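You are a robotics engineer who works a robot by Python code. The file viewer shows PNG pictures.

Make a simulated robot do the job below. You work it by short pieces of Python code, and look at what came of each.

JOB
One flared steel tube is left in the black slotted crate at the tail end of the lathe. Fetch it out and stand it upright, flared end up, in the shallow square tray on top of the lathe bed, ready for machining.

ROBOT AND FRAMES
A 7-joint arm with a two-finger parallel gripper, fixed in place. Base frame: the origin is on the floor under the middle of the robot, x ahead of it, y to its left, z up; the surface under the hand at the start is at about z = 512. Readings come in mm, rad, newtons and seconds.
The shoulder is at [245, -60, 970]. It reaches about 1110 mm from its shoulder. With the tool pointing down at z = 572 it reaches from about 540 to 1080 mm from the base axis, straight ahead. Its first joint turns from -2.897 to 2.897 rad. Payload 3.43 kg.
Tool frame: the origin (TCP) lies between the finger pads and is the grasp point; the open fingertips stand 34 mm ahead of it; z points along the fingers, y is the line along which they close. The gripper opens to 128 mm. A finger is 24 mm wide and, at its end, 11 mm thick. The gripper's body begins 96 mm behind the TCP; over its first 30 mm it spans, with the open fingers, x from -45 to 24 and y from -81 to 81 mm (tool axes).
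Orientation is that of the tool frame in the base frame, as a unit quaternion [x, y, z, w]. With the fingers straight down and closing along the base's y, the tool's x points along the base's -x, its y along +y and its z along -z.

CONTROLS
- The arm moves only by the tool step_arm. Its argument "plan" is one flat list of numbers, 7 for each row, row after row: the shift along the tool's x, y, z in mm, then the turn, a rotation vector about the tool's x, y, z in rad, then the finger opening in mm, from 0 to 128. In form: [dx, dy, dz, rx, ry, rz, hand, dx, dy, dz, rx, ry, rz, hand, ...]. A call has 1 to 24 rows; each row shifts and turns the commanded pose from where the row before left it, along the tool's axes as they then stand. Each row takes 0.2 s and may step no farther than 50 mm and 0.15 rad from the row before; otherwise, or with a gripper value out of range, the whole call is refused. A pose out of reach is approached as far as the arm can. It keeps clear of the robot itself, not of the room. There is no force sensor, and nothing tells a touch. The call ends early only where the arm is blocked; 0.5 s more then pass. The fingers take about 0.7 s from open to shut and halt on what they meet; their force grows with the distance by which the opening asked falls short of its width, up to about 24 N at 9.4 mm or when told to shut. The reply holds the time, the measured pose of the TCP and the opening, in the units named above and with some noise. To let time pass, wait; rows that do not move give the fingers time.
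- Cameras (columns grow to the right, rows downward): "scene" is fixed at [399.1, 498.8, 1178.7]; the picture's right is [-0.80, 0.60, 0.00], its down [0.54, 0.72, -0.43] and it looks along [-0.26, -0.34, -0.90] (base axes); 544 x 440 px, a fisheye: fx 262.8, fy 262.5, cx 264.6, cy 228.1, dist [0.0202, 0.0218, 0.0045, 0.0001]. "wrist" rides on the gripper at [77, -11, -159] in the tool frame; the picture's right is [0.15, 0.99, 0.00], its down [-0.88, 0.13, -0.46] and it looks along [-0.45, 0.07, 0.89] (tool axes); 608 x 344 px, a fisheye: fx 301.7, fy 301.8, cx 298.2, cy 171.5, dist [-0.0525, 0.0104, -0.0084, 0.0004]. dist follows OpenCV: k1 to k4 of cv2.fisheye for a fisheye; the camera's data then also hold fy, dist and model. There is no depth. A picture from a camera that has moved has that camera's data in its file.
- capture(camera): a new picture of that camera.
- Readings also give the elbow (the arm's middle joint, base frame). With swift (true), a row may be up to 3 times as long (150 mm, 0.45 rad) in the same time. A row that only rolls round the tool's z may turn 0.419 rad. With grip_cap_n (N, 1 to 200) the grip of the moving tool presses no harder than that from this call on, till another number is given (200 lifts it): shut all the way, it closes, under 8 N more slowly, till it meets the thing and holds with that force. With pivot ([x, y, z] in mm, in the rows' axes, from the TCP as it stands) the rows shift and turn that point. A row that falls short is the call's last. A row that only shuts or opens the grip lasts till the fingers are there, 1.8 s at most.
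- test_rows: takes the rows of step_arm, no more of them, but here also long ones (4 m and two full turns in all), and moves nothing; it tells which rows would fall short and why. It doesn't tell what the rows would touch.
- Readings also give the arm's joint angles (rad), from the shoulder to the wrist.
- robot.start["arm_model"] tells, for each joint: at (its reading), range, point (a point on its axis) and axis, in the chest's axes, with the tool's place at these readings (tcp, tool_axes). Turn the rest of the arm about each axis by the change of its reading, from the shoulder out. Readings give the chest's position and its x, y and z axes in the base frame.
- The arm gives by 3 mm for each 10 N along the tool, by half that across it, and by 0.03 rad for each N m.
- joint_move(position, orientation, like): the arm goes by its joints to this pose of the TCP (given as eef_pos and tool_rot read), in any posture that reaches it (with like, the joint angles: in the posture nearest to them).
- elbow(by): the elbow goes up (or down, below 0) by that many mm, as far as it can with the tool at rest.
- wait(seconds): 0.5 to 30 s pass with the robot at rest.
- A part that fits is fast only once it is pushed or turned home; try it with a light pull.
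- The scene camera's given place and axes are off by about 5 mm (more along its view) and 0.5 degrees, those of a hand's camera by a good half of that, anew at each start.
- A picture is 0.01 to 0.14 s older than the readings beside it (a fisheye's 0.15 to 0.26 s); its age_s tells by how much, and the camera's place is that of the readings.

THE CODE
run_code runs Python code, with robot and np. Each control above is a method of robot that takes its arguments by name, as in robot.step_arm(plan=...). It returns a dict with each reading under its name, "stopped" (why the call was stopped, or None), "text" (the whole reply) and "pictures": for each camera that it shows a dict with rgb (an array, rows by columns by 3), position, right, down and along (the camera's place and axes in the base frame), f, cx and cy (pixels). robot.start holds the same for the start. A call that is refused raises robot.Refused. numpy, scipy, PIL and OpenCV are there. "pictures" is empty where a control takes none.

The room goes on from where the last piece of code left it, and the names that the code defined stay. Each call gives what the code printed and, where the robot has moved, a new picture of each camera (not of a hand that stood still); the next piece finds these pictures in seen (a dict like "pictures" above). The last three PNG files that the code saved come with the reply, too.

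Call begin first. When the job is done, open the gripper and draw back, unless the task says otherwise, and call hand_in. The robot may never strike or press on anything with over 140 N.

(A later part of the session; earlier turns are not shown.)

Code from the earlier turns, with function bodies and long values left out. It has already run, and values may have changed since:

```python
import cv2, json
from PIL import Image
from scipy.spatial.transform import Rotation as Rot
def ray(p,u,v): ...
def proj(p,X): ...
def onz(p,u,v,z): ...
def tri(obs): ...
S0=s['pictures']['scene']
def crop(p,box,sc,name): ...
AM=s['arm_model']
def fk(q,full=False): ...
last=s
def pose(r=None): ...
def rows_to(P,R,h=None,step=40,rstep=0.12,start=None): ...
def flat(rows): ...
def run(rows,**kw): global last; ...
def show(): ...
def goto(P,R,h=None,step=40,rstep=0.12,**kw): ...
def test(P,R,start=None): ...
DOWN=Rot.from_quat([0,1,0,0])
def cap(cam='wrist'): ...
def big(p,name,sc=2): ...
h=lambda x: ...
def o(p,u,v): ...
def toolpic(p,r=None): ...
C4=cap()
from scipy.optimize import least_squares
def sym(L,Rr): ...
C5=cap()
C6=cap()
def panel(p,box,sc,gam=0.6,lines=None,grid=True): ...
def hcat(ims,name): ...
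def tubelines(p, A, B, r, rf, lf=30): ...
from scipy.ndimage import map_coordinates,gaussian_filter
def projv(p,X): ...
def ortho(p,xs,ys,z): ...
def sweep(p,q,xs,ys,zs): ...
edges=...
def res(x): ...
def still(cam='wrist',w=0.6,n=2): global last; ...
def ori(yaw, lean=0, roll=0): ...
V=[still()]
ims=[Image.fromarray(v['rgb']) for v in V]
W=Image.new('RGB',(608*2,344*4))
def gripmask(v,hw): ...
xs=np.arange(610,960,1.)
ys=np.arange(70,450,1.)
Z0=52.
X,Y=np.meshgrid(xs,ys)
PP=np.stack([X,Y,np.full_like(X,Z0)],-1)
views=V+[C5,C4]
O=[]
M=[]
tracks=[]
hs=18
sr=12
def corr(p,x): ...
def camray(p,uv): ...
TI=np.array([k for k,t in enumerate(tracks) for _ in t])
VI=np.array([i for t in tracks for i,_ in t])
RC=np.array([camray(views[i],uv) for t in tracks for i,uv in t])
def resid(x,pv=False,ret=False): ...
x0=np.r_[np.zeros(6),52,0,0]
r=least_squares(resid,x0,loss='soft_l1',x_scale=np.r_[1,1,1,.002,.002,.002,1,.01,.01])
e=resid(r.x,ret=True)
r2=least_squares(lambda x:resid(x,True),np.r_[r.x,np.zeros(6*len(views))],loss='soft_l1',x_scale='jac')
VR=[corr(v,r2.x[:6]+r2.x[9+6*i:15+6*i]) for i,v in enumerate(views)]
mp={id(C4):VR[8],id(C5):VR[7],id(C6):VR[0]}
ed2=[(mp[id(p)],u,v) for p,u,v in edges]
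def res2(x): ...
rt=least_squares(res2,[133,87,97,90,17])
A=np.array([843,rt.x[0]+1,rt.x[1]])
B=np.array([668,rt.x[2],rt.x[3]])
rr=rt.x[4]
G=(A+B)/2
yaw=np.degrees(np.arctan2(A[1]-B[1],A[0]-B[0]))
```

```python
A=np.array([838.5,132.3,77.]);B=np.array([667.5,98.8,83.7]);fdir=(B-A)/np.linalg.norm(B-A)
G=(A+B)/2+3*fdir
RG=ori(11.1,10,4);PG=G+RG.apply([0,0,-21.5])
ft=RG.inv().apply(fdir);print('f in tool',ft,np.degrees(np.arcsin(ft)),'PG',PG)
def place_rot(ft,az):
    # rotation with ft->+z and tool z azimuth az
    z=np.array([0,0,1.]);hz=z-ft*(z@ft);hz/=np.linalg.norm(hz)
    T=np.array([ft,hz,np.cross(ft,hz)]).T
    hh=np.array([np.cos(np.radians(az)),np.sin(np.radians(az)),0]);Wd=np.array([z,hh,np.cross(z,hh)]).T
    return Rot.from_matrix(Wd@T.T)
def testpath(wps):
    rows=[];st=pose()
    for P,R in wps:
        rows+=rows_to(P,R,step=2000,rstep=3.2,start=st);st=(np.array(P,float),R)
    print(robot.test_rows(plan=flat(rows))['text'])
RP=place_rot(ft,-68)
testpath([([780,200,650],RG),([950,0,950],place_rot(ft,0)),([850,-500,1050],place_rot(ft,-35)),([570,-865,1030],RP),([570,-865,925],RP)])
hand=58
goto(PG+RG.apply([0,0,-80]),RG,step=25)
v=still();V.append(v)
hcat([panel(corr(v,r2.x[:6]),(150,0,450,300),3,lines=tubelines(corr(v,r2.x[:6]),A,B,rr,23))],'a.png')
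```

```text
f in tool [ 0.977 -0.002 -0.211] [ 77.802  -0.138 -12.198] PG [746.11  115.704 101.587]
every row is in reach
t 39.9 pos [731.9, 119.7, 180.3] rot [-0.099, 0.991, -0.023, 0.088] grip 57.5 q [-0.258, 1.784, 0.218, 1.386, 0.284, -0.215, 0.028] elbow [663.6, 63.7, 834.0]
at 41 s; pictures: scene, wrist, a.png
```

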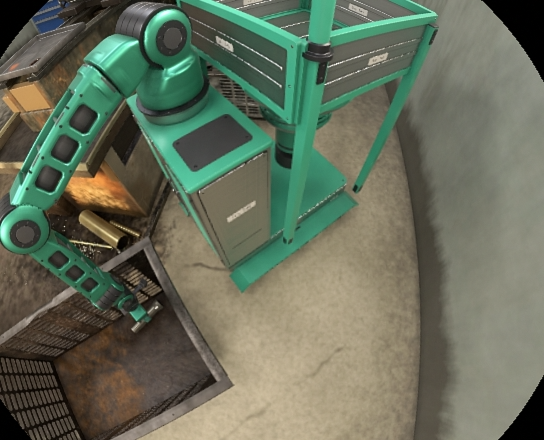

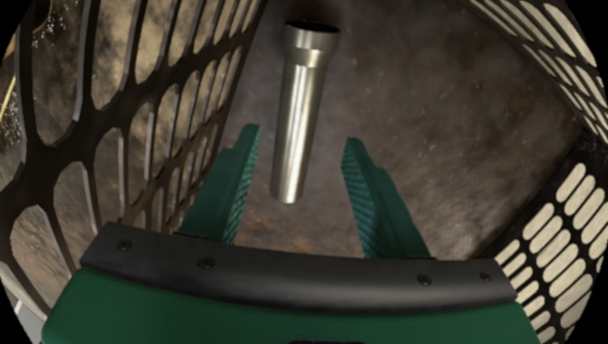

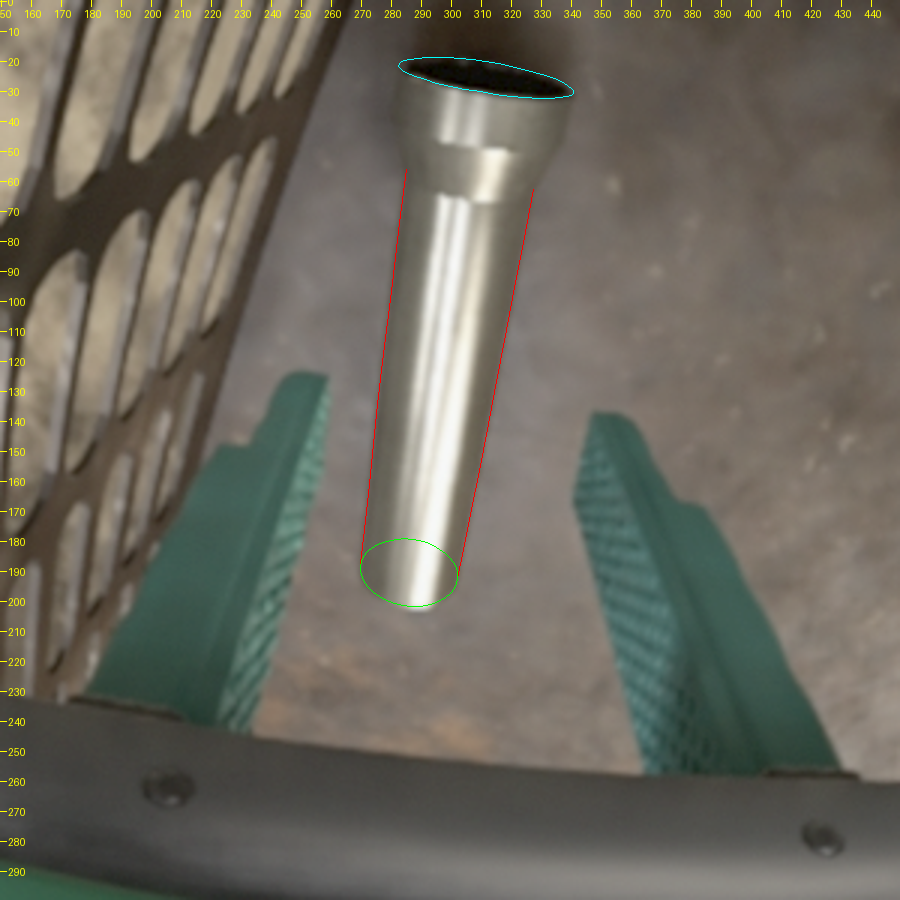

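```python
goto(PG+RG.apply([0,0,-15]),RG,step=15)
v=still();V.append(v);show()
hcat([panel(corr(v,r2.x[:6]),(150,0,450,300),3,lines=tubelines(corr(v,r2.x[:6]),A,B,rr,23))],'a.png')
crop(cap('scene'),(60,230,220,370),6,'b.png')
```

```text
t 41.9 pos [742.9, 114.6, 114.8] rot [-0.1, 0.991, -0.027, 0.09] grip 57.5 q [-0.278, 1.943, 0.195, 1.131, 0.255, -0.127, -0.003] elbow [635.4, 58.3, 765.7]
t 42.5 pos [743.0, 114.6, 115.2] rot [-0.1, 0.991, -0.027, 0.09] grip 57.5 q [-0.278, 1.941, 0.195, 1.134, 0.255, -0.131, -0.002] elbow [635.4, 58.3, 765.7]
at 43 s; pictures: scene, wrist, a.png, b.png
```

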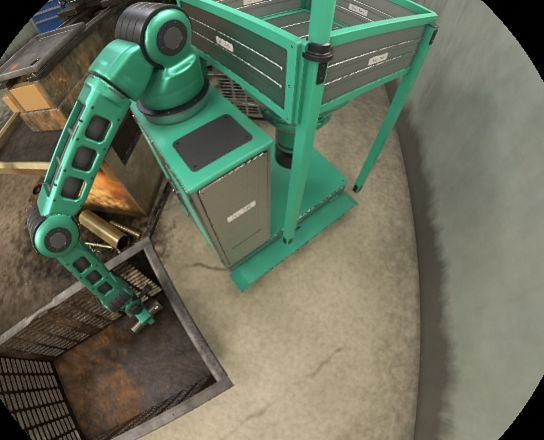

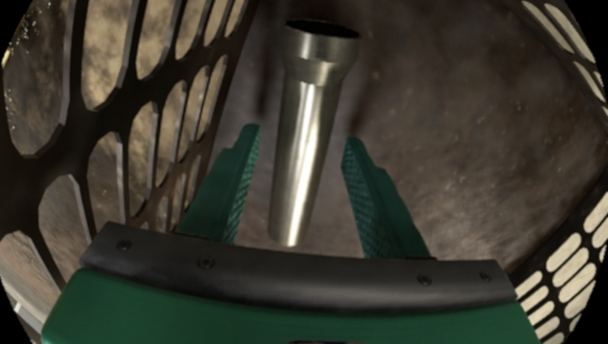

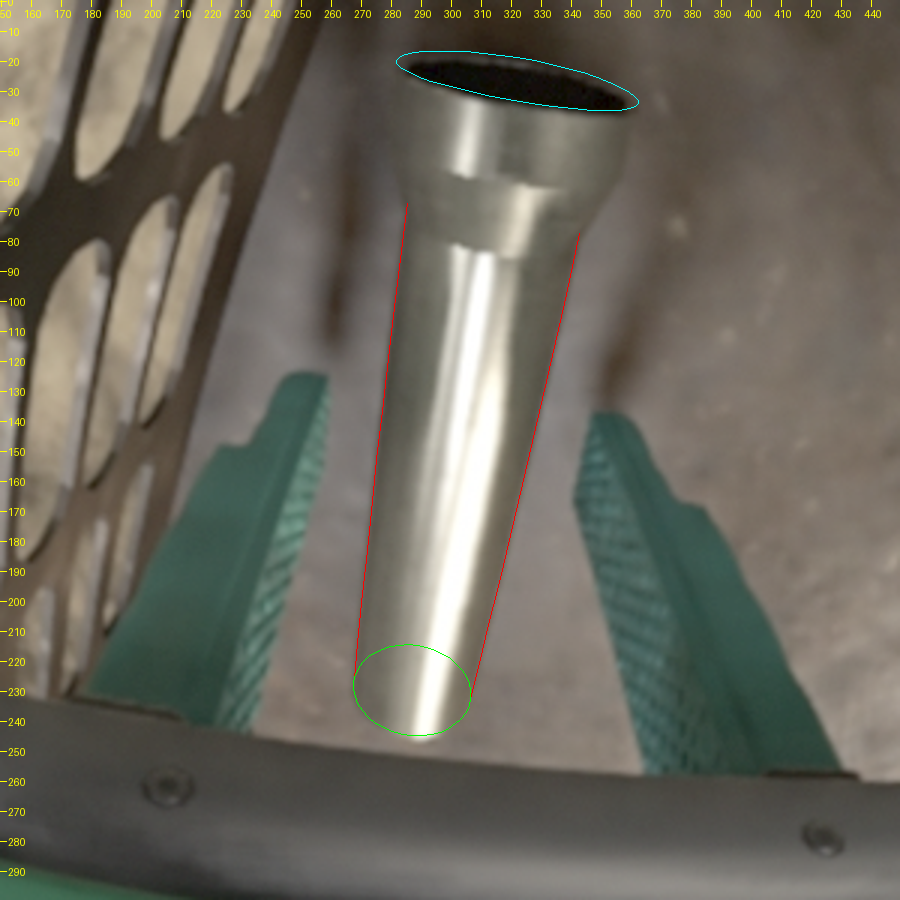

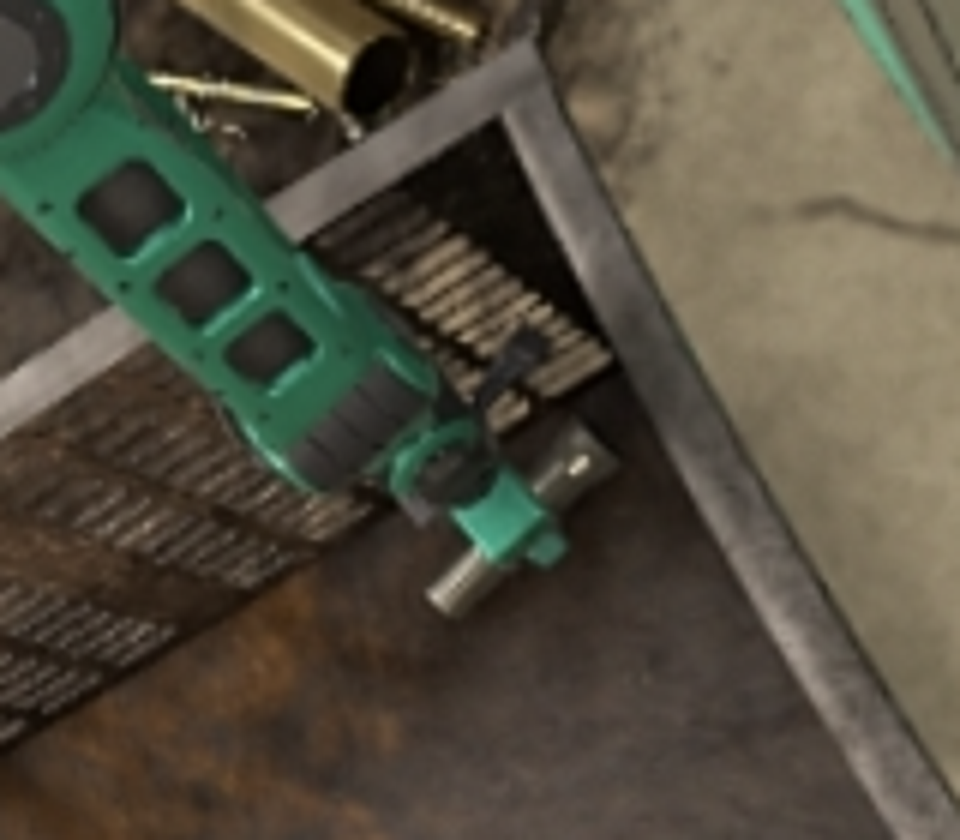

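```python
run([[0,0.5,7,0,0,0,58],[0,0,6.5,0,0,0,58]])
v=still();V.append(v);show();vpre=v
hcat([panel(corr(v,r2.x[:6]),(150,0,450,300),3,lines=tubelines(corr(v,r2.x[:6]),A,B,rr,23))],'a.png')
```

```text
t 43.8 pos [745.6, 114.3, 103.0] rot [-0.1, 0.991, -0.027, 0.09] grip 57.5 q [-0.283, 1.976, 0.192, 1.073, 0.25, -0.105, -0.009] elbow [629.2, 59.7, 753.9]
at 44 s; pictures: scene, wrist, a.png
```

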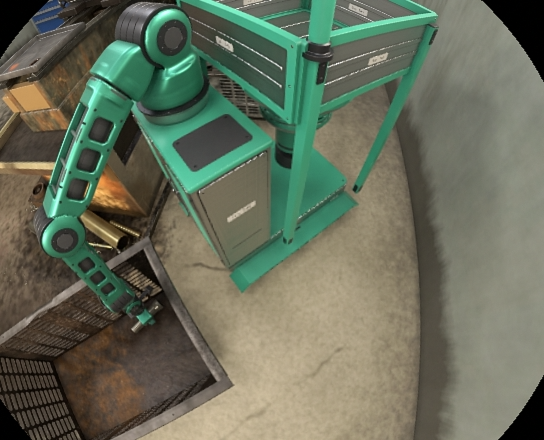

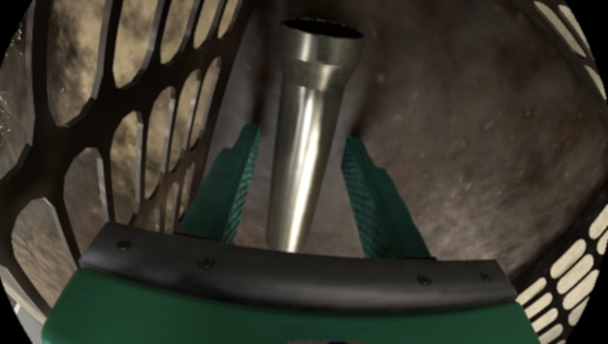

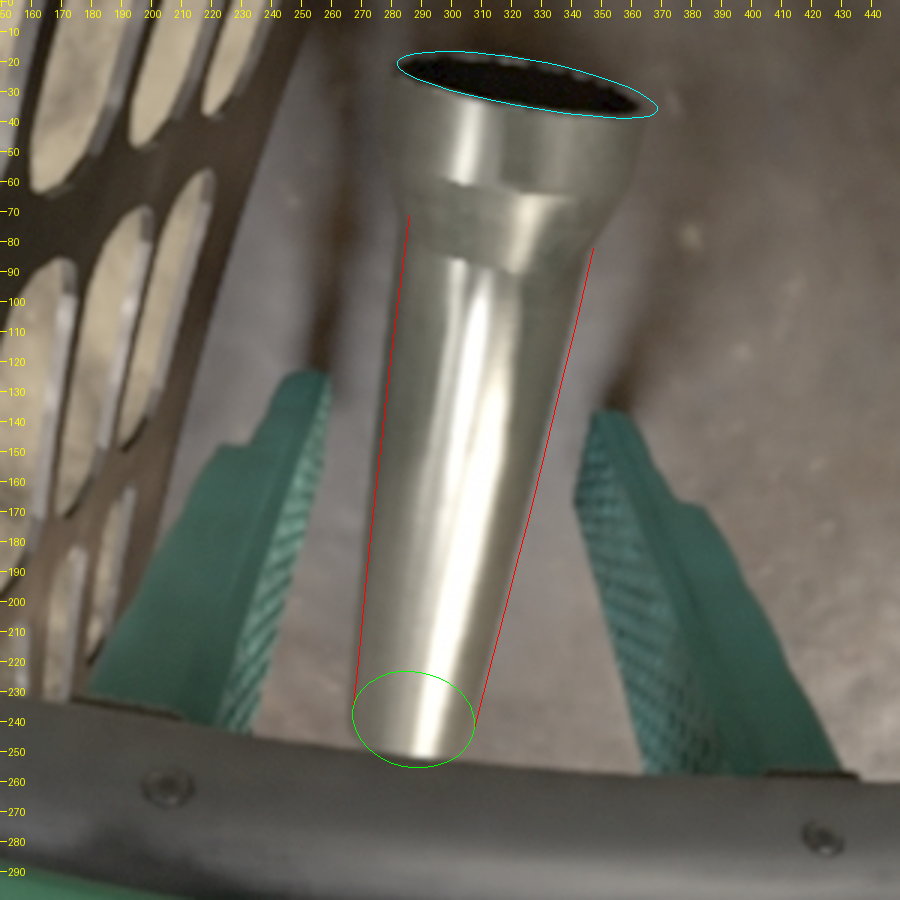

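```python
run([[0,0,1.5,0,0,0,58]])
run([[0,0,0,0,0,0,44]]);show()
hand=0
run([[0,0,0,0,0,0,0]]);show()
vg=still();show()
P,R=pose();At=R.inv().apply(A-P);Bt=R.inv().apply(B-P);print(At,Bt)
hcat([panel(corr(vg,r2.x[:6]),(150,0,450,300),3,lines=tubelines(corr(vg,r2.x[:6]),A,B,rr,23))],'a.png')
```

```text
t 45.0 pos [745.4, 114.0, 100.1] rot [-0.1, 0.99, -0.027, 0.091] grip 43.8 q [-0.286, 1.983, 0.194, 1.061, 0.251, -0.103, -0.007] elbow [629.5, 61.8, 748.5]
t 46.1 pos [745.9, 114.5, 100.0] rot [-0.1, 0.991, -0.027, 0.09] grip 35.1 q [-0.286, 1.983, 0.192, 1.061, 0.25, -0.098, -0.009] elbow [629.5, 61.8, 748.5]
t 46.7 pos [746.1, 114.6, 100.0] rot [-0.101, 0.99, -0.027, 0.09] grip 35.1 q [-0.284, 1.983, 0.192, 1.059, 0.25, -0.096, -0.009] elbow [628.4, 56.4, 746.5]
[-88.667   0.917  38.953] [81.778  1.064  2.122]
at 47 s; pictures: scene, wrist, a.png
```

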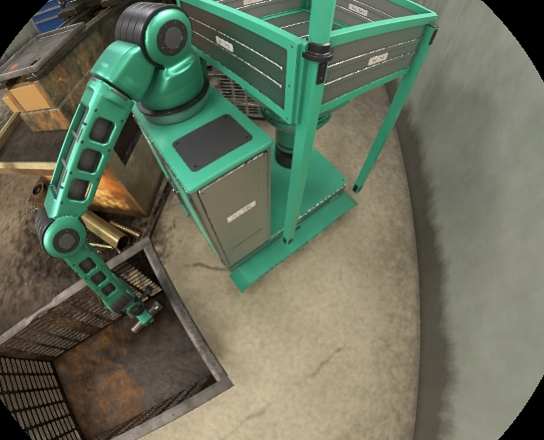

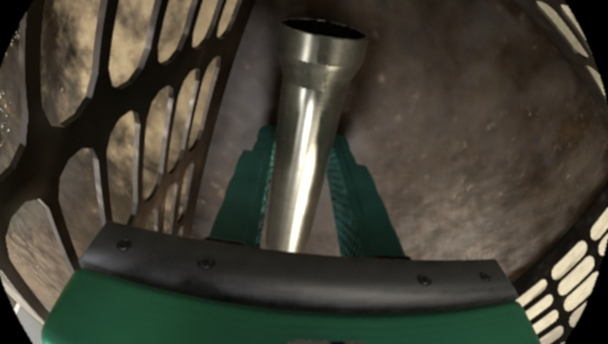

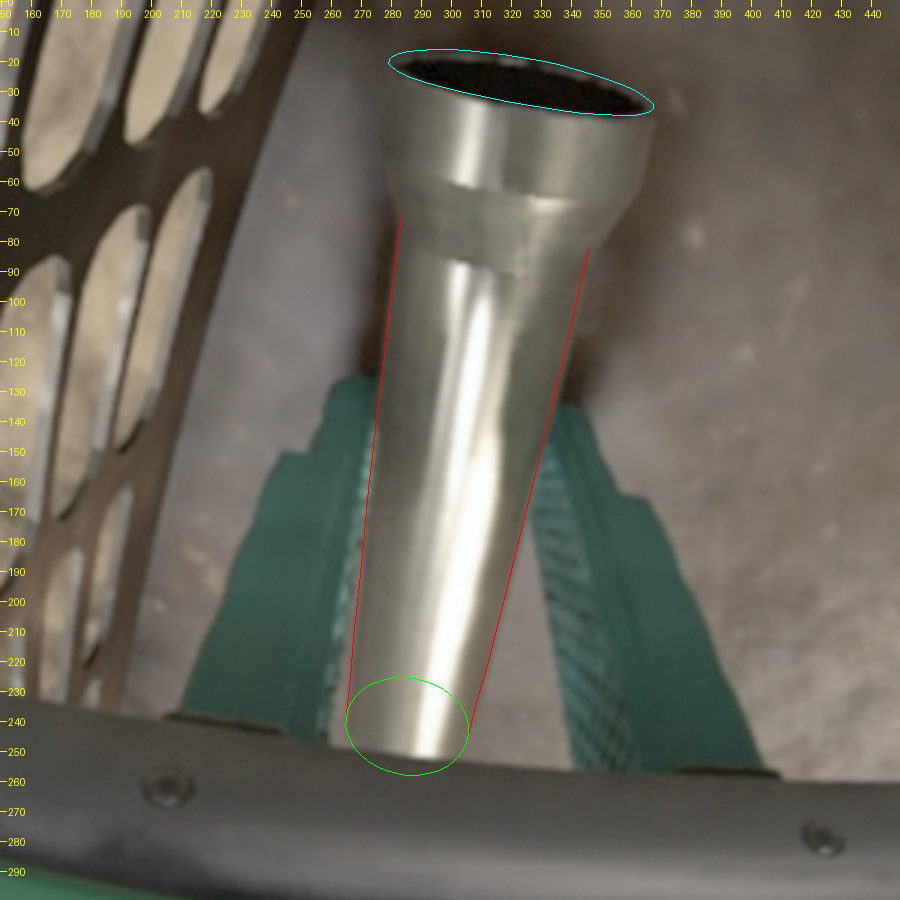

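```python
P,R=pose()
goto(P+[0,6,40],R,step=8)
vl=still();show()
hcat([panel(vg,(230,0,400,270),4),panel(vl,(230,0,400,270),4)],'a.png')
```

```text
t 48.3 pos [744.4, 121.1, 140.9] rot [-0.101, 0.99, -0.027, 0.09] grip 35.1 q [-0.281, 1.88, 0.202, 1.211, 0.271, -0.141, 0.012] elbow [650.5, 63.8, 792.8]
t 48.9 pos [744.5, 121.1, 140.8] rot [-0.101, 0.99, -0.027, 0.09] grip 35.1 q [-0.281, 1.88, 0.202, 1.211, 0.271, -0.141, 0.012] elbow [650.5, 63.8, 792.8]
at 49 s; pictures: scene, wrist, a.png
```

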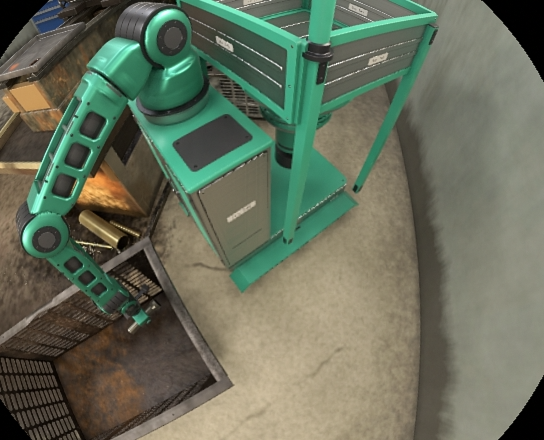

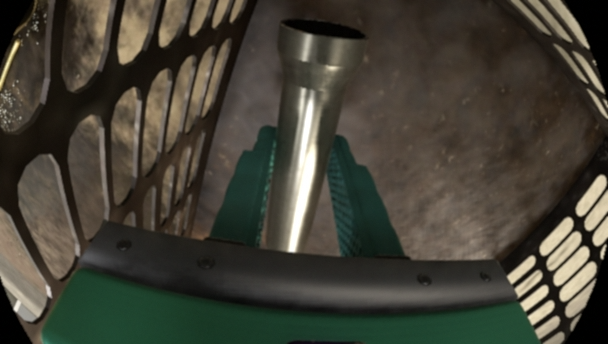

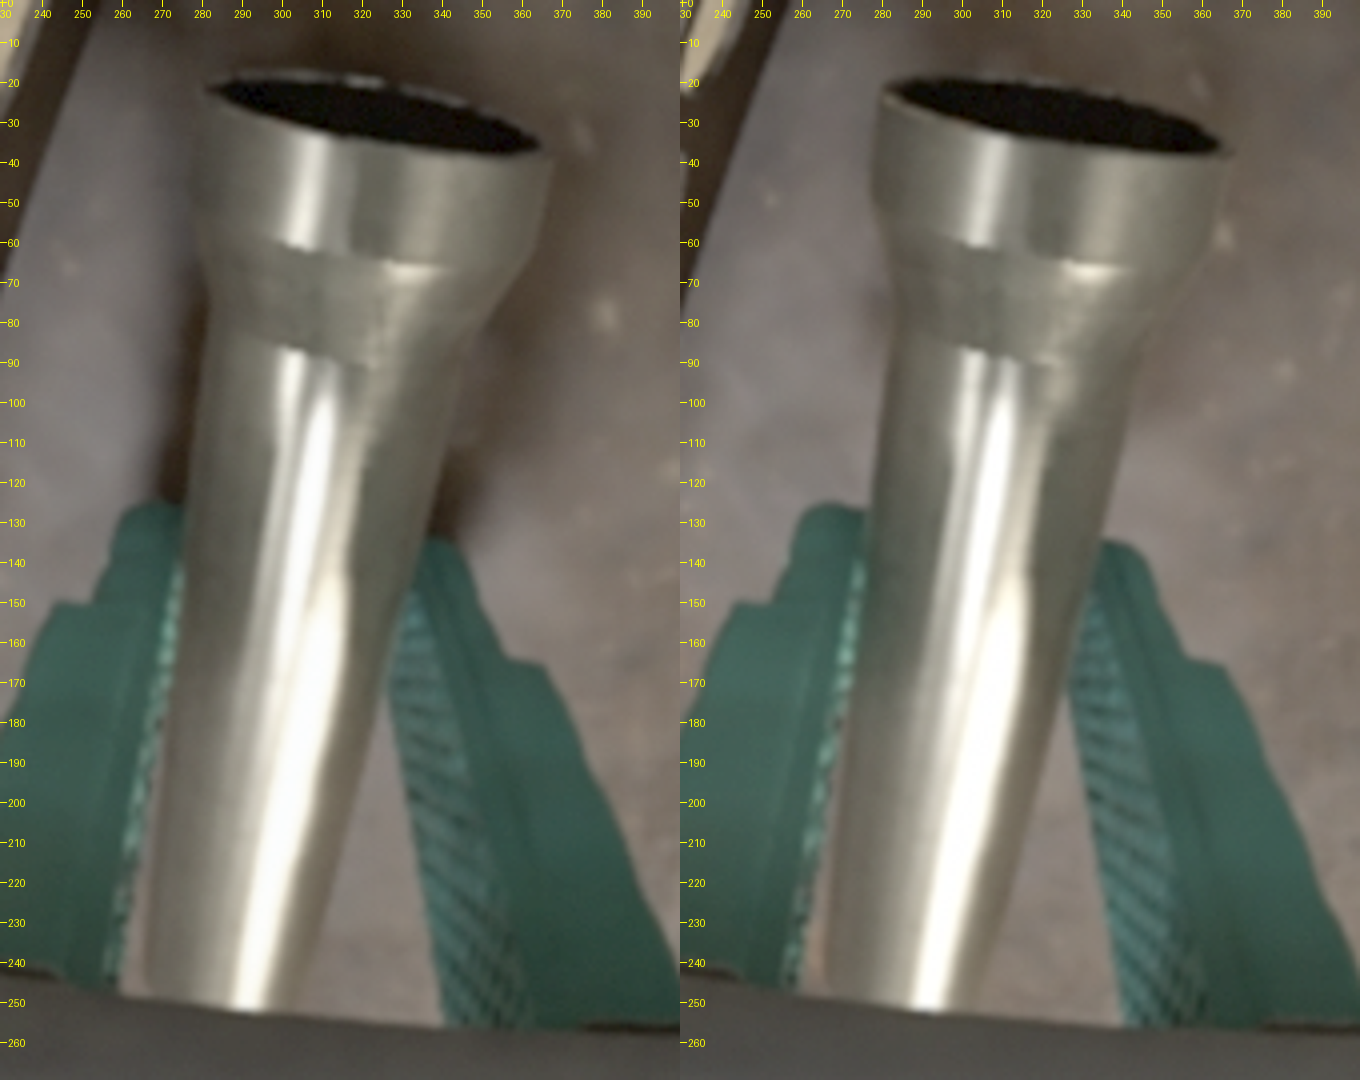

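```python
ok=goto([770,200,260],RG,step=20)
if ok: ok=goto([800,240,600],RG,step=30)
v=still();sc=still('scene',0)
P,R=pose()
At[1]=0;Bt[1]=0
hcat([panel(v,(230,0,400,270),3),panel(sc,(0,250,130,400),6,lines=tubelines(sc,P+R.apply(At),P+R.apply(Bt),rr,23))],'a.png')
```

```text
t 50.9 pos [769.8, 200.9, 260.9] rot [-0.101, 0.991, -0.027, 0.089] grip 35.1 q [-0.344, 1.637, 0.304, 1.401, 0.398, -0.082, 0.091] elbow [667.2, 102.5, 898.7]
t 53.8 pos [799.1, 238.2, 600.4] rot [-0.095, 0.991, -0.027, 0.09] grip 35.1 q [-0.291, 0.981, 0.456, 1.803, 0.517, 0.208, 0.176] elbow [619.9, 73.8, 1193.9]
at 54 s; pictures: scene, wrist, a.png
```

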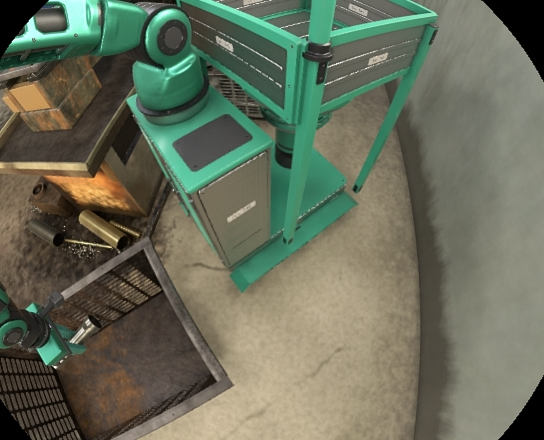

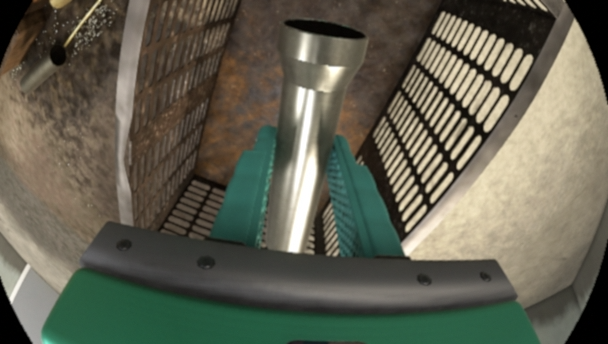

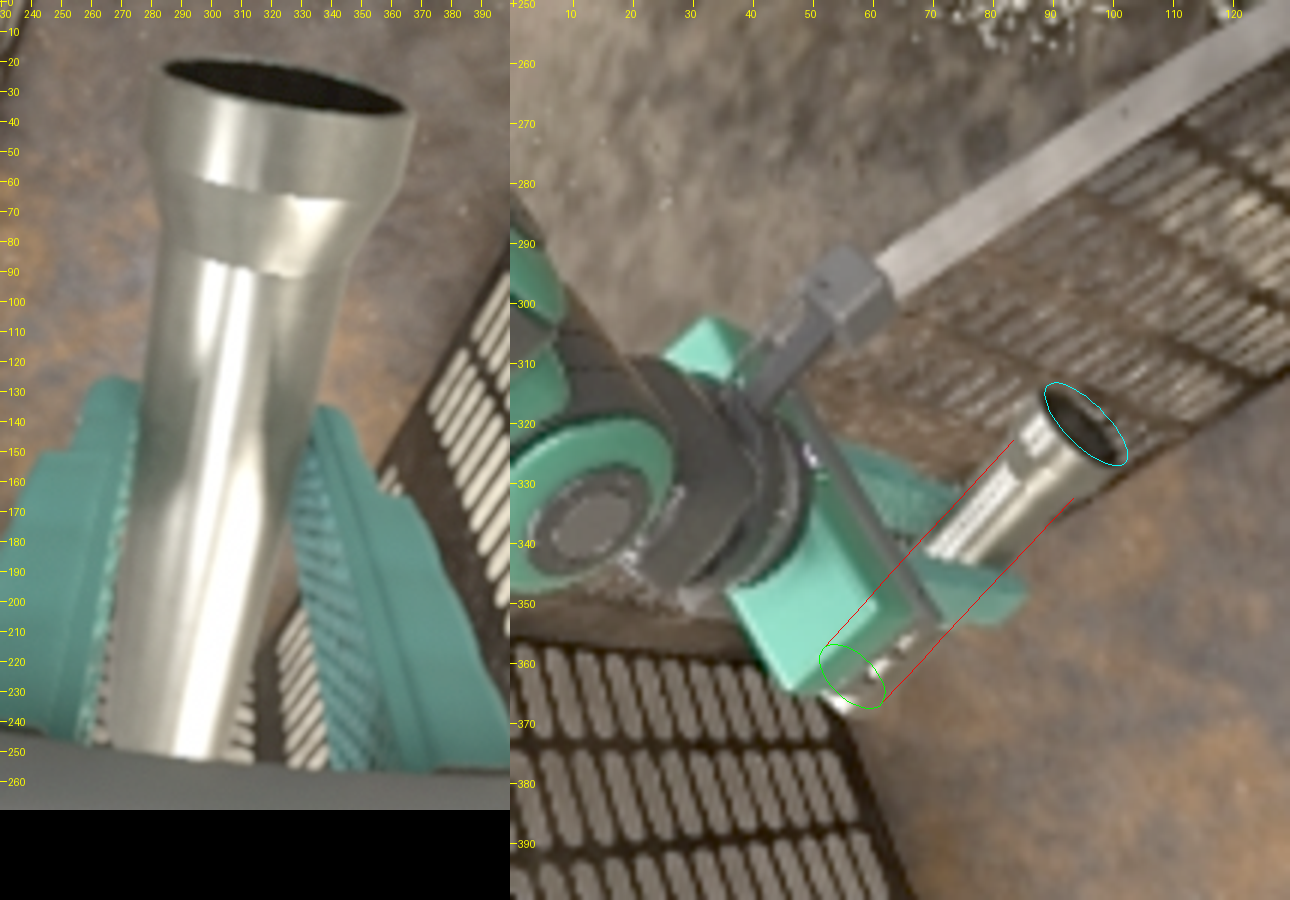

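```python
ft=(Bt-At)/np.linalg.norm(Bt-At);print(ft)
RU=place_rot(ft,40);PU=np.array([790,330,620.])
r=robot.test_rows(plan=flat(rows_to(PU,RU,step=2000,rstep=3)));print(r['text'])
print(proj(S0,PU+RU.apply(At)),proj(S0,PU+RU.apply(Bt)))
if 'every row is in reach' in r['text']:
    goto(PU,RU,step=25,rstep=0.07)
    v=still();sc=still('scene',0);P,R=pose()
    c=proj(sc,P).astype(int)
    hcat([panel(v,(230,0,400,270),3),panel(sc,(max(c[0]-55,0),c[1]-55,c[0]+65,c[1]+55),8,lines=tubelines(sc,P+R.apply(At),P+R.apply(Bt),rr,23))],'a.png')
```

```text
[ 0.977  0.    -0.211]
every row is in reach
[103.984 377.009] [ 59.288 381.655]
t 64.0 pos [791.0, 331.0, 620.2] rot [0.732, 0.266, 0.59, -0.215] grip 35.1 q [0.37, 1.911, 0.881, 2.047, -0.953, -0.876, 0.833] elbow [648.7, -178.3, 791.8]
at 65 s; pictures: scene, wrist, a.png
```

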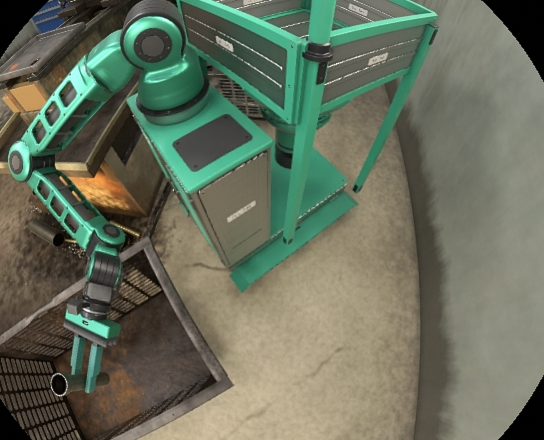

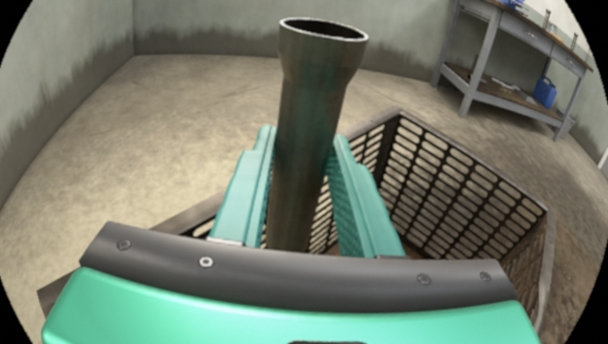

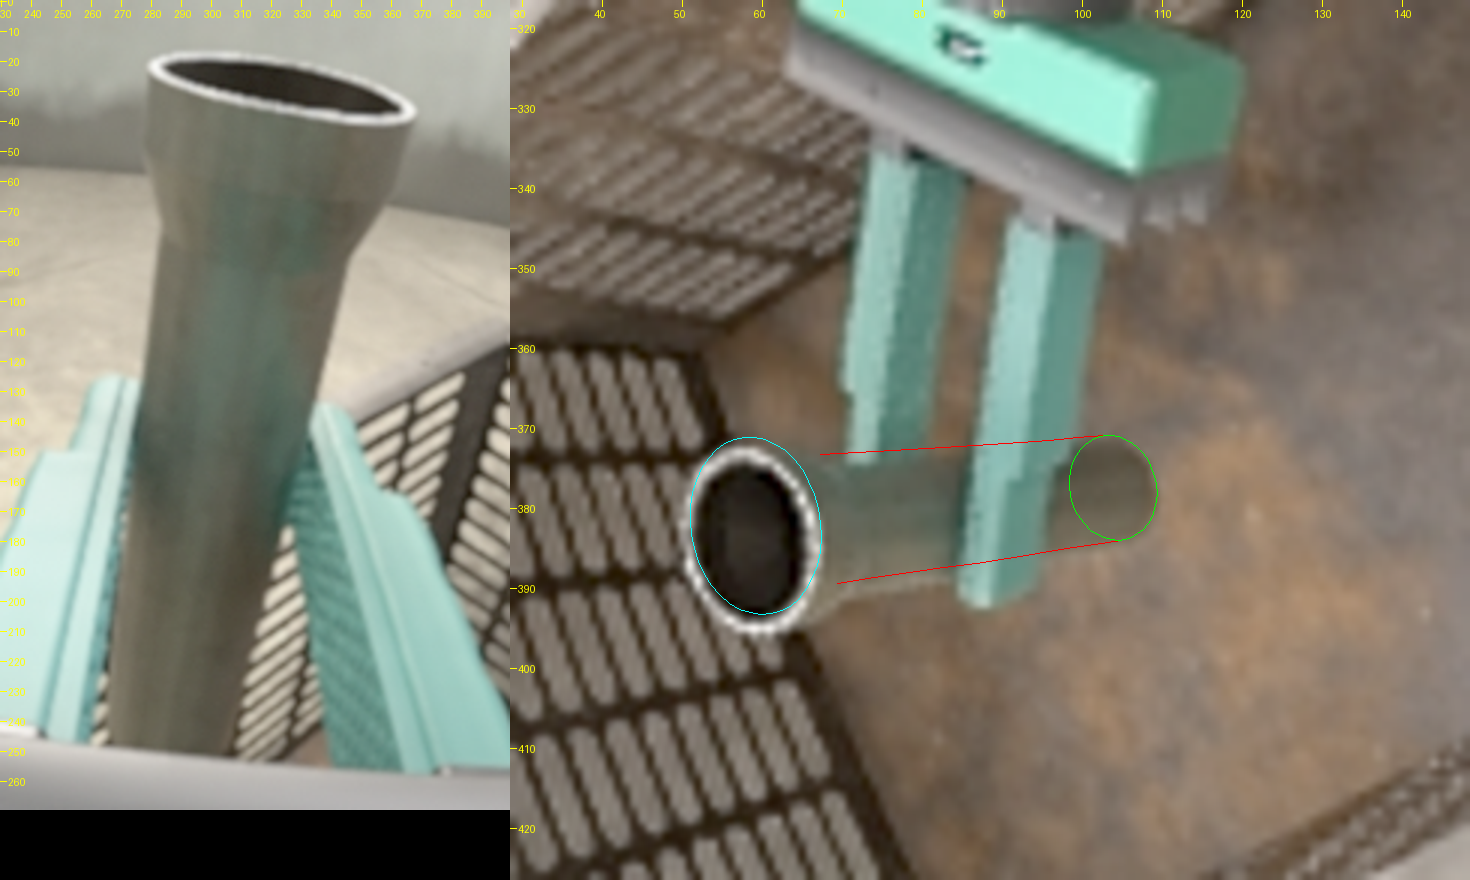

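```python
R1_=place_rot(ft,15);P1=[930,150,1000]
test(P1,R1_)
goto(P1,R1_,step=30,rstep=0.07)
print(fk(last['joint angles'],True)[2])
```

```text
every row is in reach
t 68.8 pos [927.3, 149.1, 998.3] rot [0.77, 0.101, 0.624, -0.081] grip 35.1 q [0.569, 1.33, 1.861, 2.175, 1.3, -0.979, 2.784] elbow [638.4, -262.5, 1087.7]
[[ 244.876  -60.497  819.768]
 [ 244.834  -60.512  969.782]
 [ 356.686 -132.026 1002.435]
 [ 636.705 -264.093 1090.082]
 [ 647.627   53.296 1134.291]
 [ 674.461   86.032 1059.108]
 [ 740.865  103.644 1045.562]]
at 69 s; pictures: scene, wrist
```

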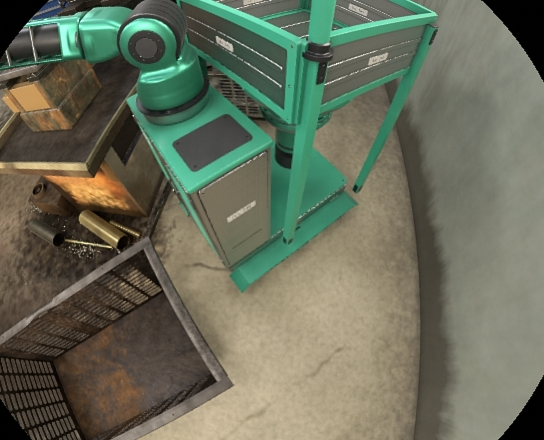

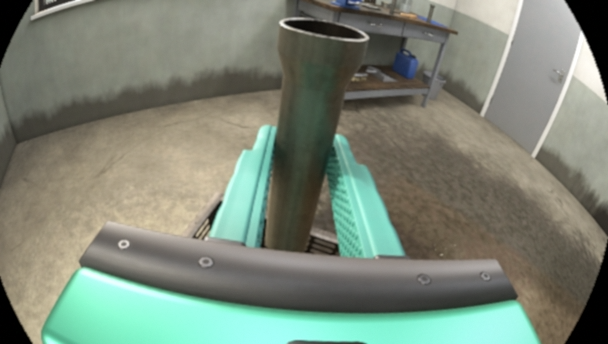

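```python
last=robot.elbow(by=150);print(last['text'])
```

```text
time_s: 70.2
eef_pos: [926.0, 150.7, 998.3]
tool_rot: [0.77, 0.101, 0.624, -0.082]
grip_width: 35.1
joint angles: [0.6, 0.977, 1.55, 2.192, 0.939, -0.899, 2.916]
elbow: [581.9, -242.7, 1223.1]
chest position: [258.5, -0.4, 966.0]
chest axes: [[0.9999, 0.0, -0.014], [0.0, 1.0, 0.0], [0.014, 0.0, 0.9999]]
at 70 s; pictures: scene, wrist
```

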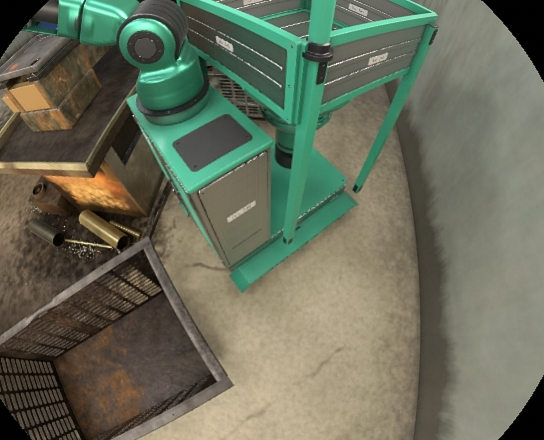

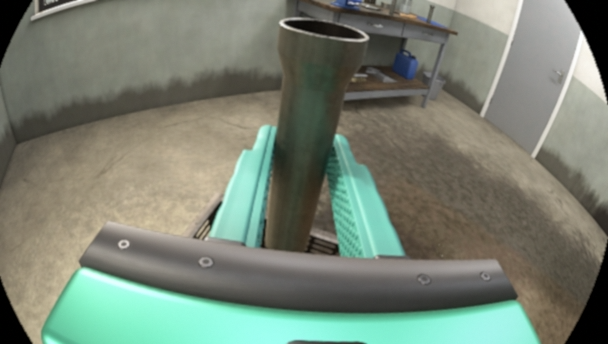

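```python
TILT=Rot.from_euler('y',0.0137)
def fk2(q):
    p,R,pts,ax=fk(q,True);return TILT.apply(p),TILT*Rot.from_matrix(R),TILT.apply(pts)
lo,hi=np.array(AM['range']).T
def ik(P,R,q0,j3=None):
    def f(q):
        p,r,_=fk2(q);e=np.r_[p-P,300*(r*R.inv()).as_rotvec(),0.5*(q-q0)]
        return np.r_[e,100*(q[2]-j3)] if j3 is not None else e
    r=least_squares(f,np.clip(q0,lo+1e-3,hi-1e-3),bounds=(lo,hi));return r.x,np.linalg.norm(r.fun[:6]),fk2(r.x)[2][3]
P,R=pose();q=np.array(last['joint angles']);print(fk2(q)[0],P)
for j3 in (1.55,1.3,1.0,0.7,0.4,0.1,0):
    q,e,el=ik(P,R,q,j3);print(q,round(e,1),el)
print()
q=np.array([0,0.5,0,2,0,-1,0.])
for j3 in (0,0.2,0.4,0.6,0.8):
    q,e,el=ik(P,R,q,j3);print(q,round(e,1),el)
print()
RP=place_rot(ft,-68);q=np.array([1.2,0.5,0,2,0,-1,0.])
for j3 in (0,0.2,0.4,0.6,0.8,1.2,1.6):
    q,e,el=ik(np.array([570,-865,925.]),RP,q,j3);print(q,round(e,1),el)
```

```text
[925.667 150.309 998.494] [926.  150.7 998.3]
[ 0.599  0.977  1.55   2.19   0.939 -0.897  2.916] 0.0 [ 597.309 -239.703 1215.944]
[ 0.545  0.746  1.303  2.198  0.696 -0.858  3.002] 0.8 [ 554.648 -190.896 1289.657]
[ 0.442  0.575  1.023  2.202  0.42  -0.835  3.002] 9.0 [ 518.512 -142.264 1333.732]
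[ 0.277  0.467  0.729  2.206  0.212 -0.828  3.002] 15.5 [ 494.884  -97.575 1356.256]
[ 0.075  0.407  0.431  2.21   0.052 -0.828  3.002] 20.5 [ 479.378  -59.471 1366.977]
[-0.142  0.381  0.133  2.214 -0.083 -0.832  3.002] 24.7 [ 468.458  -25.649 1371.321]
[-0.216  0.379  0.034  2.215 -0.125 -0.833  3.002] 26.0 [ 465.461  -14.785 1371.785]

[-0.216  0.379  0.034  2.215 -0.125 -0.833  3.002] 26.0 [ 465.461  -14.785 1371.785]
[-0.069  0.387  0.232  2.213 -0.04  -0.83   3.002] 23.4 [ 471.736  -36.638 1370.4  ]
[ 0.075  0.407  0.431  2.21   0.052 -0.828  3.002] 20.5 [ 479.377  -59.468 1366.978]
[ 0.213  0.443  0.63   2.207  0.155 -0.828  3.002] 17.3 [ 489.021  -84.21  1360.787]
[ 0.337  0.497  0.828  2.204  0.275 -0.829  3.002] 13.5 [ 501.634 -111.703 1350.456]

[ 1.096  0.745 -0.112  1.746  0.04  -0.712 -3.002] 15.2 [ 413.282 -364.407 1271.333]
[ 1.162  0.743  0.019  1.749  0.138 -0.719 -3.002] 24.8 [ 397.775 -371.034 1272.15 ]
[ 1.229  0.747  0.151  1.755  0.237 -0.731 -3.002] 34.4 [ 382.13  -378.345 1271.381]
[ 1.295  0.757  0.283  1.762  0.336 -0.749 -3.002] 44.0 [ 366.319 -386.365 1268.927]
[ 1.362  0.774  0.415  1.77   0.436 -0.771 -3.002] 53.5 [ 350.327 -395.138 1264.616]
[ 1.487  0.831  0.676  1.791  0.643 -0.83  -3.002] 72.3 [ 317.752 -415.334 1249.163]
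[ 1.6    0.929  0.945  1.813  0.88  -0.912 -3.002] 91.8 [ 284.006 -440.922 1219.44 ]
at 70 s; pictures: none, as the robot has not moved
```

```python
for az in (-45,-55,-68,-80,-90):
    RP=place_rot(ft,az);q=np.array([1.6,0.9,1.4,1.8,0.9,-0.8,2.7]);print('az',az)
    for j3 in (1.7,1.4,1.1,0.8,0.5):
        q,e,el=ik(np.array([570,-865,925.]),RP,q,j3);print(q,round(e,1),el,fk2(q)[2][4])
```

```text
az -45
[ 2.11   1.603  1.7    1.639  0.337 -0.31   1.621] 0.0 [  59.184 -472.597  959.687] [ 321.268 -653.579  996.641]
[ 2.103  1.366  1.4    1.647  0.085 -0.274  1.844] 0.0 [  67.114 -466.815 1055.036] [ 324.079 -651.018 1001.682]
[ 2.031  1.156  1.1    1.646 -0.151 -0.279  2.051] 0.0 [ 105.021 -457.366 1135.164] [ 325.85  -650.819 1006.249]
[ 1.906  0.999  0.8    1.638 -0.352 -0.313  2.23 ] 0.0 [ 158.129 -446.884 1190.292] [ 327.269 -652.188 1011.266]
[ 1.747  0.897  0.5    1.627 -0.519 -0.365  2.381] 0.0 [ 214.86  -436.887 1223.066] [ 329.061 -654.236 1016.847]
az -55
[ 2.077  1.598  1.7    1.702  0.369 -0.57   1.704] 0.0 [  72.945 -478.991  961.905] [ 351.384 -633.511  999.37 ]
[ 2.066  1.338  1.4    1.71   0.169 -0.525  1.953] 0.0 [  83.77  -471.476 1067.058] [ 356.427 -630.092 1009.544]
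[ 1.985  1.113  1.1    1.712 -0.021 -0.513  2.181] 0.0 [ 126.438 -457.089 1152.943] [ 361.54  -628.023 1017.602]
[ 1.85   0.948  0.8    1.709 -0.181 -0.526  2.373] 0.0 [ 183.24  -440.622 1209.951] [ 366.457 -627.039 1024.238]
[ 1.68   0.843  0.5    1.705 -0.312 -0.554  2.535] 0.0 [ 241.851 -424.828 1242.834] [ 371.375 -626.611 1029.958]
az -68
[ 1.998  1.576  1.7    1.73   0.478 -0.882  1.868] 0.0 [ 106.713 -492.352  971.368] [ 400.378 -615.555 1008.647]
[ 1.974  1.295  1.4    1.735  0.388 -0.805  2.198] 0.0 [ 124.283 -481.544 1085.732] [ 412.272 -609.37  1026.307]
[ 1.879  1.062  1.1    1.739  0.281 -0.753  2.472] 0.0 [ 172.579 -459.709 1173.128] [ 424.663 -603.26  1036.544]
[ 1.73   0.899  0.8    1.742  0.181 -0.723  2.692] 0.0 [ 231.461 -435.077 1227.931] [ 435.372 -598.307 1041.962]
[ 1.549  0.798  0.5    1.744  0.093 -0.709  2.871] 0.0 [ 289.719 -411.7   1258.078] [ 444.399 -594.414 1044.775]
az -80
[ 1.883  1.529  1.7    1.685  0.749 -1.112  2.181] 0.0 [ 157.802 -506.278  992.127] [ 459.974 -606.826 1029.416]
[ 1.836  1.257  1.4    1.682  0.773 -0.972  2.577] 0.0 [ 185.301 -491.669 1101.388] [ 483.68  -595.781 1047.176]
[ 1.73   1.046  1.1    1.689  0.712 -0.859  2.854] 0.0 [ 233.454 -465.03  1178.932] [ 501.772 -585.437 1051.198]
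[ 1.615  0.919  0.845  1.695  0.61  -0.786  3.002] 4.8 [ 275.712 -440.451 1220.855] [ 507.055 -581.503 1049.41 ]
[ 1.557  0.862  0.679  1.7    0.462 -0.753  3.002] 20.0 [ 292.849 -427.02  1238.2  ] [ 493.682 -586.678 1045.887]
az -90
[ 1.736  1.482  1.7    1.563  1.175 -1.223  2.619] 0.0 [ 224.659 -514.588 1012.53 ] [ 529.385 -605.778 1052.959]
[ 1.686  1.258  1.4    1.565  1.164 -1.03   2.924] 0.0 [ 250.153 -498.037 1100.307] [ 553.946 -591.468 1058.021]
[ 1.646  1.132  1.199  1.574  1.043 -0.914  3.002] 9.9 [ 267.371 -481.122 1146.455] [ 555.105 -588.98  1054.891]
[ 1.619  1.055  1.055  1.58   0.91  -0.842  3.002] 24.6 [ 277.211 -468.303 1173.179] [ 546.698 -592.45  1051.637]
[ 1.585  0.988  0.911  1.59   0.781 -0.783  3.002] 39.5 [ 288.361 -455.345 1195.758] [ 536.198 -595.965 1048.749]
at 70 s; pictures: none, as the robot has not moved
```

```python
wps=[([1005,-60,1030],place_rot(ft,18)),([935,-380,1040],place_rot(ft,-7)),([760,-675,1050],place_rot(ft,-33)),([570,-865,1030],place_rot(ft,-52))]
testpath(wps+[([570,-865,925],place_rot(ft,-52))])
for P,R in wps[:2]:
    if not goto(P,R,step=30,rstep=0.07): break
    if last['elbow'][2]<1080:
        last=robot.elbow(by=120);show()
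```

```text
every row is in reach
t 73.0 pos [1004.5, -61.5, 1031.8] rot [0.77, 0.122, 0.618, -0.098] grip 35.1 q [1.103, 1.141, 1.614, 2.005, 0.332, -0.469, 2.155] elbow [469.2, -410.7, 1161.6]
t 75.7 pos [934.8, -380.0, 1038.6] rot [0.775, -0.047, 0.629, 0.04] grip 35.1 q [1.545, 1.155, 1.63, 1.998, 0.335, -0.464, 2.143] elbow [300.2, -474.2, 1158.4]
at 76 s; pictures: scene, wrist
```

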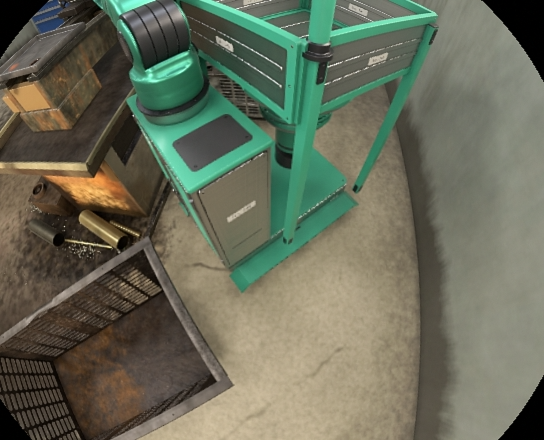

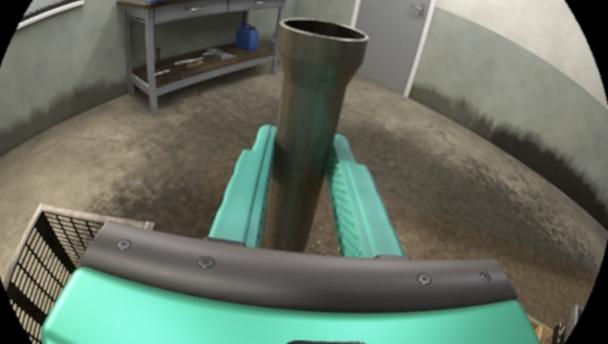

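```python
last=robot.elbow(by=70);show()
TV=[]
for P,R in wps[2:]:
    if not goto(P,R,step=30,rstep=0.07): break
    TV.append(still())
big(TV[0],'a.png');big(TV[-1],'b.png')
crop(cap('scene'),(0,0,140,140),7,'c.png')
```

```text
t 76.7 pos [935.2, -379.6, 1038.6] rot [0.775, -0.049, 0.629, 0.038] grip 35.1 q [1.532, 0.958, 1.429, 2.002, 0.12, -0.447, 2.257] elbow [298.5, -434.7, 1230.1]
t 79.7 pos [760.7, -674.2, 1050.9] rot [0.746, -0.222, 0.601, 0.18] grip 35.1 q [1.887, 0.948, 1.374, 1.862, 0.129, -0.377, 2.278] elbow [164.9, -430.9, 1231.0]
t 82.8 pos [568.0, -867.4, 1030.8] rot [0.701, -0.34, 0.563, 0.274] grip 35.1 q [2.049, 1.019, 1.26, 1.649, 0.099, -0.316, 2.234] elbow [95.5, -428.6, 1196.9]
at 83 s; pictures: scene, wrist, a.png, b.png, c.png
```

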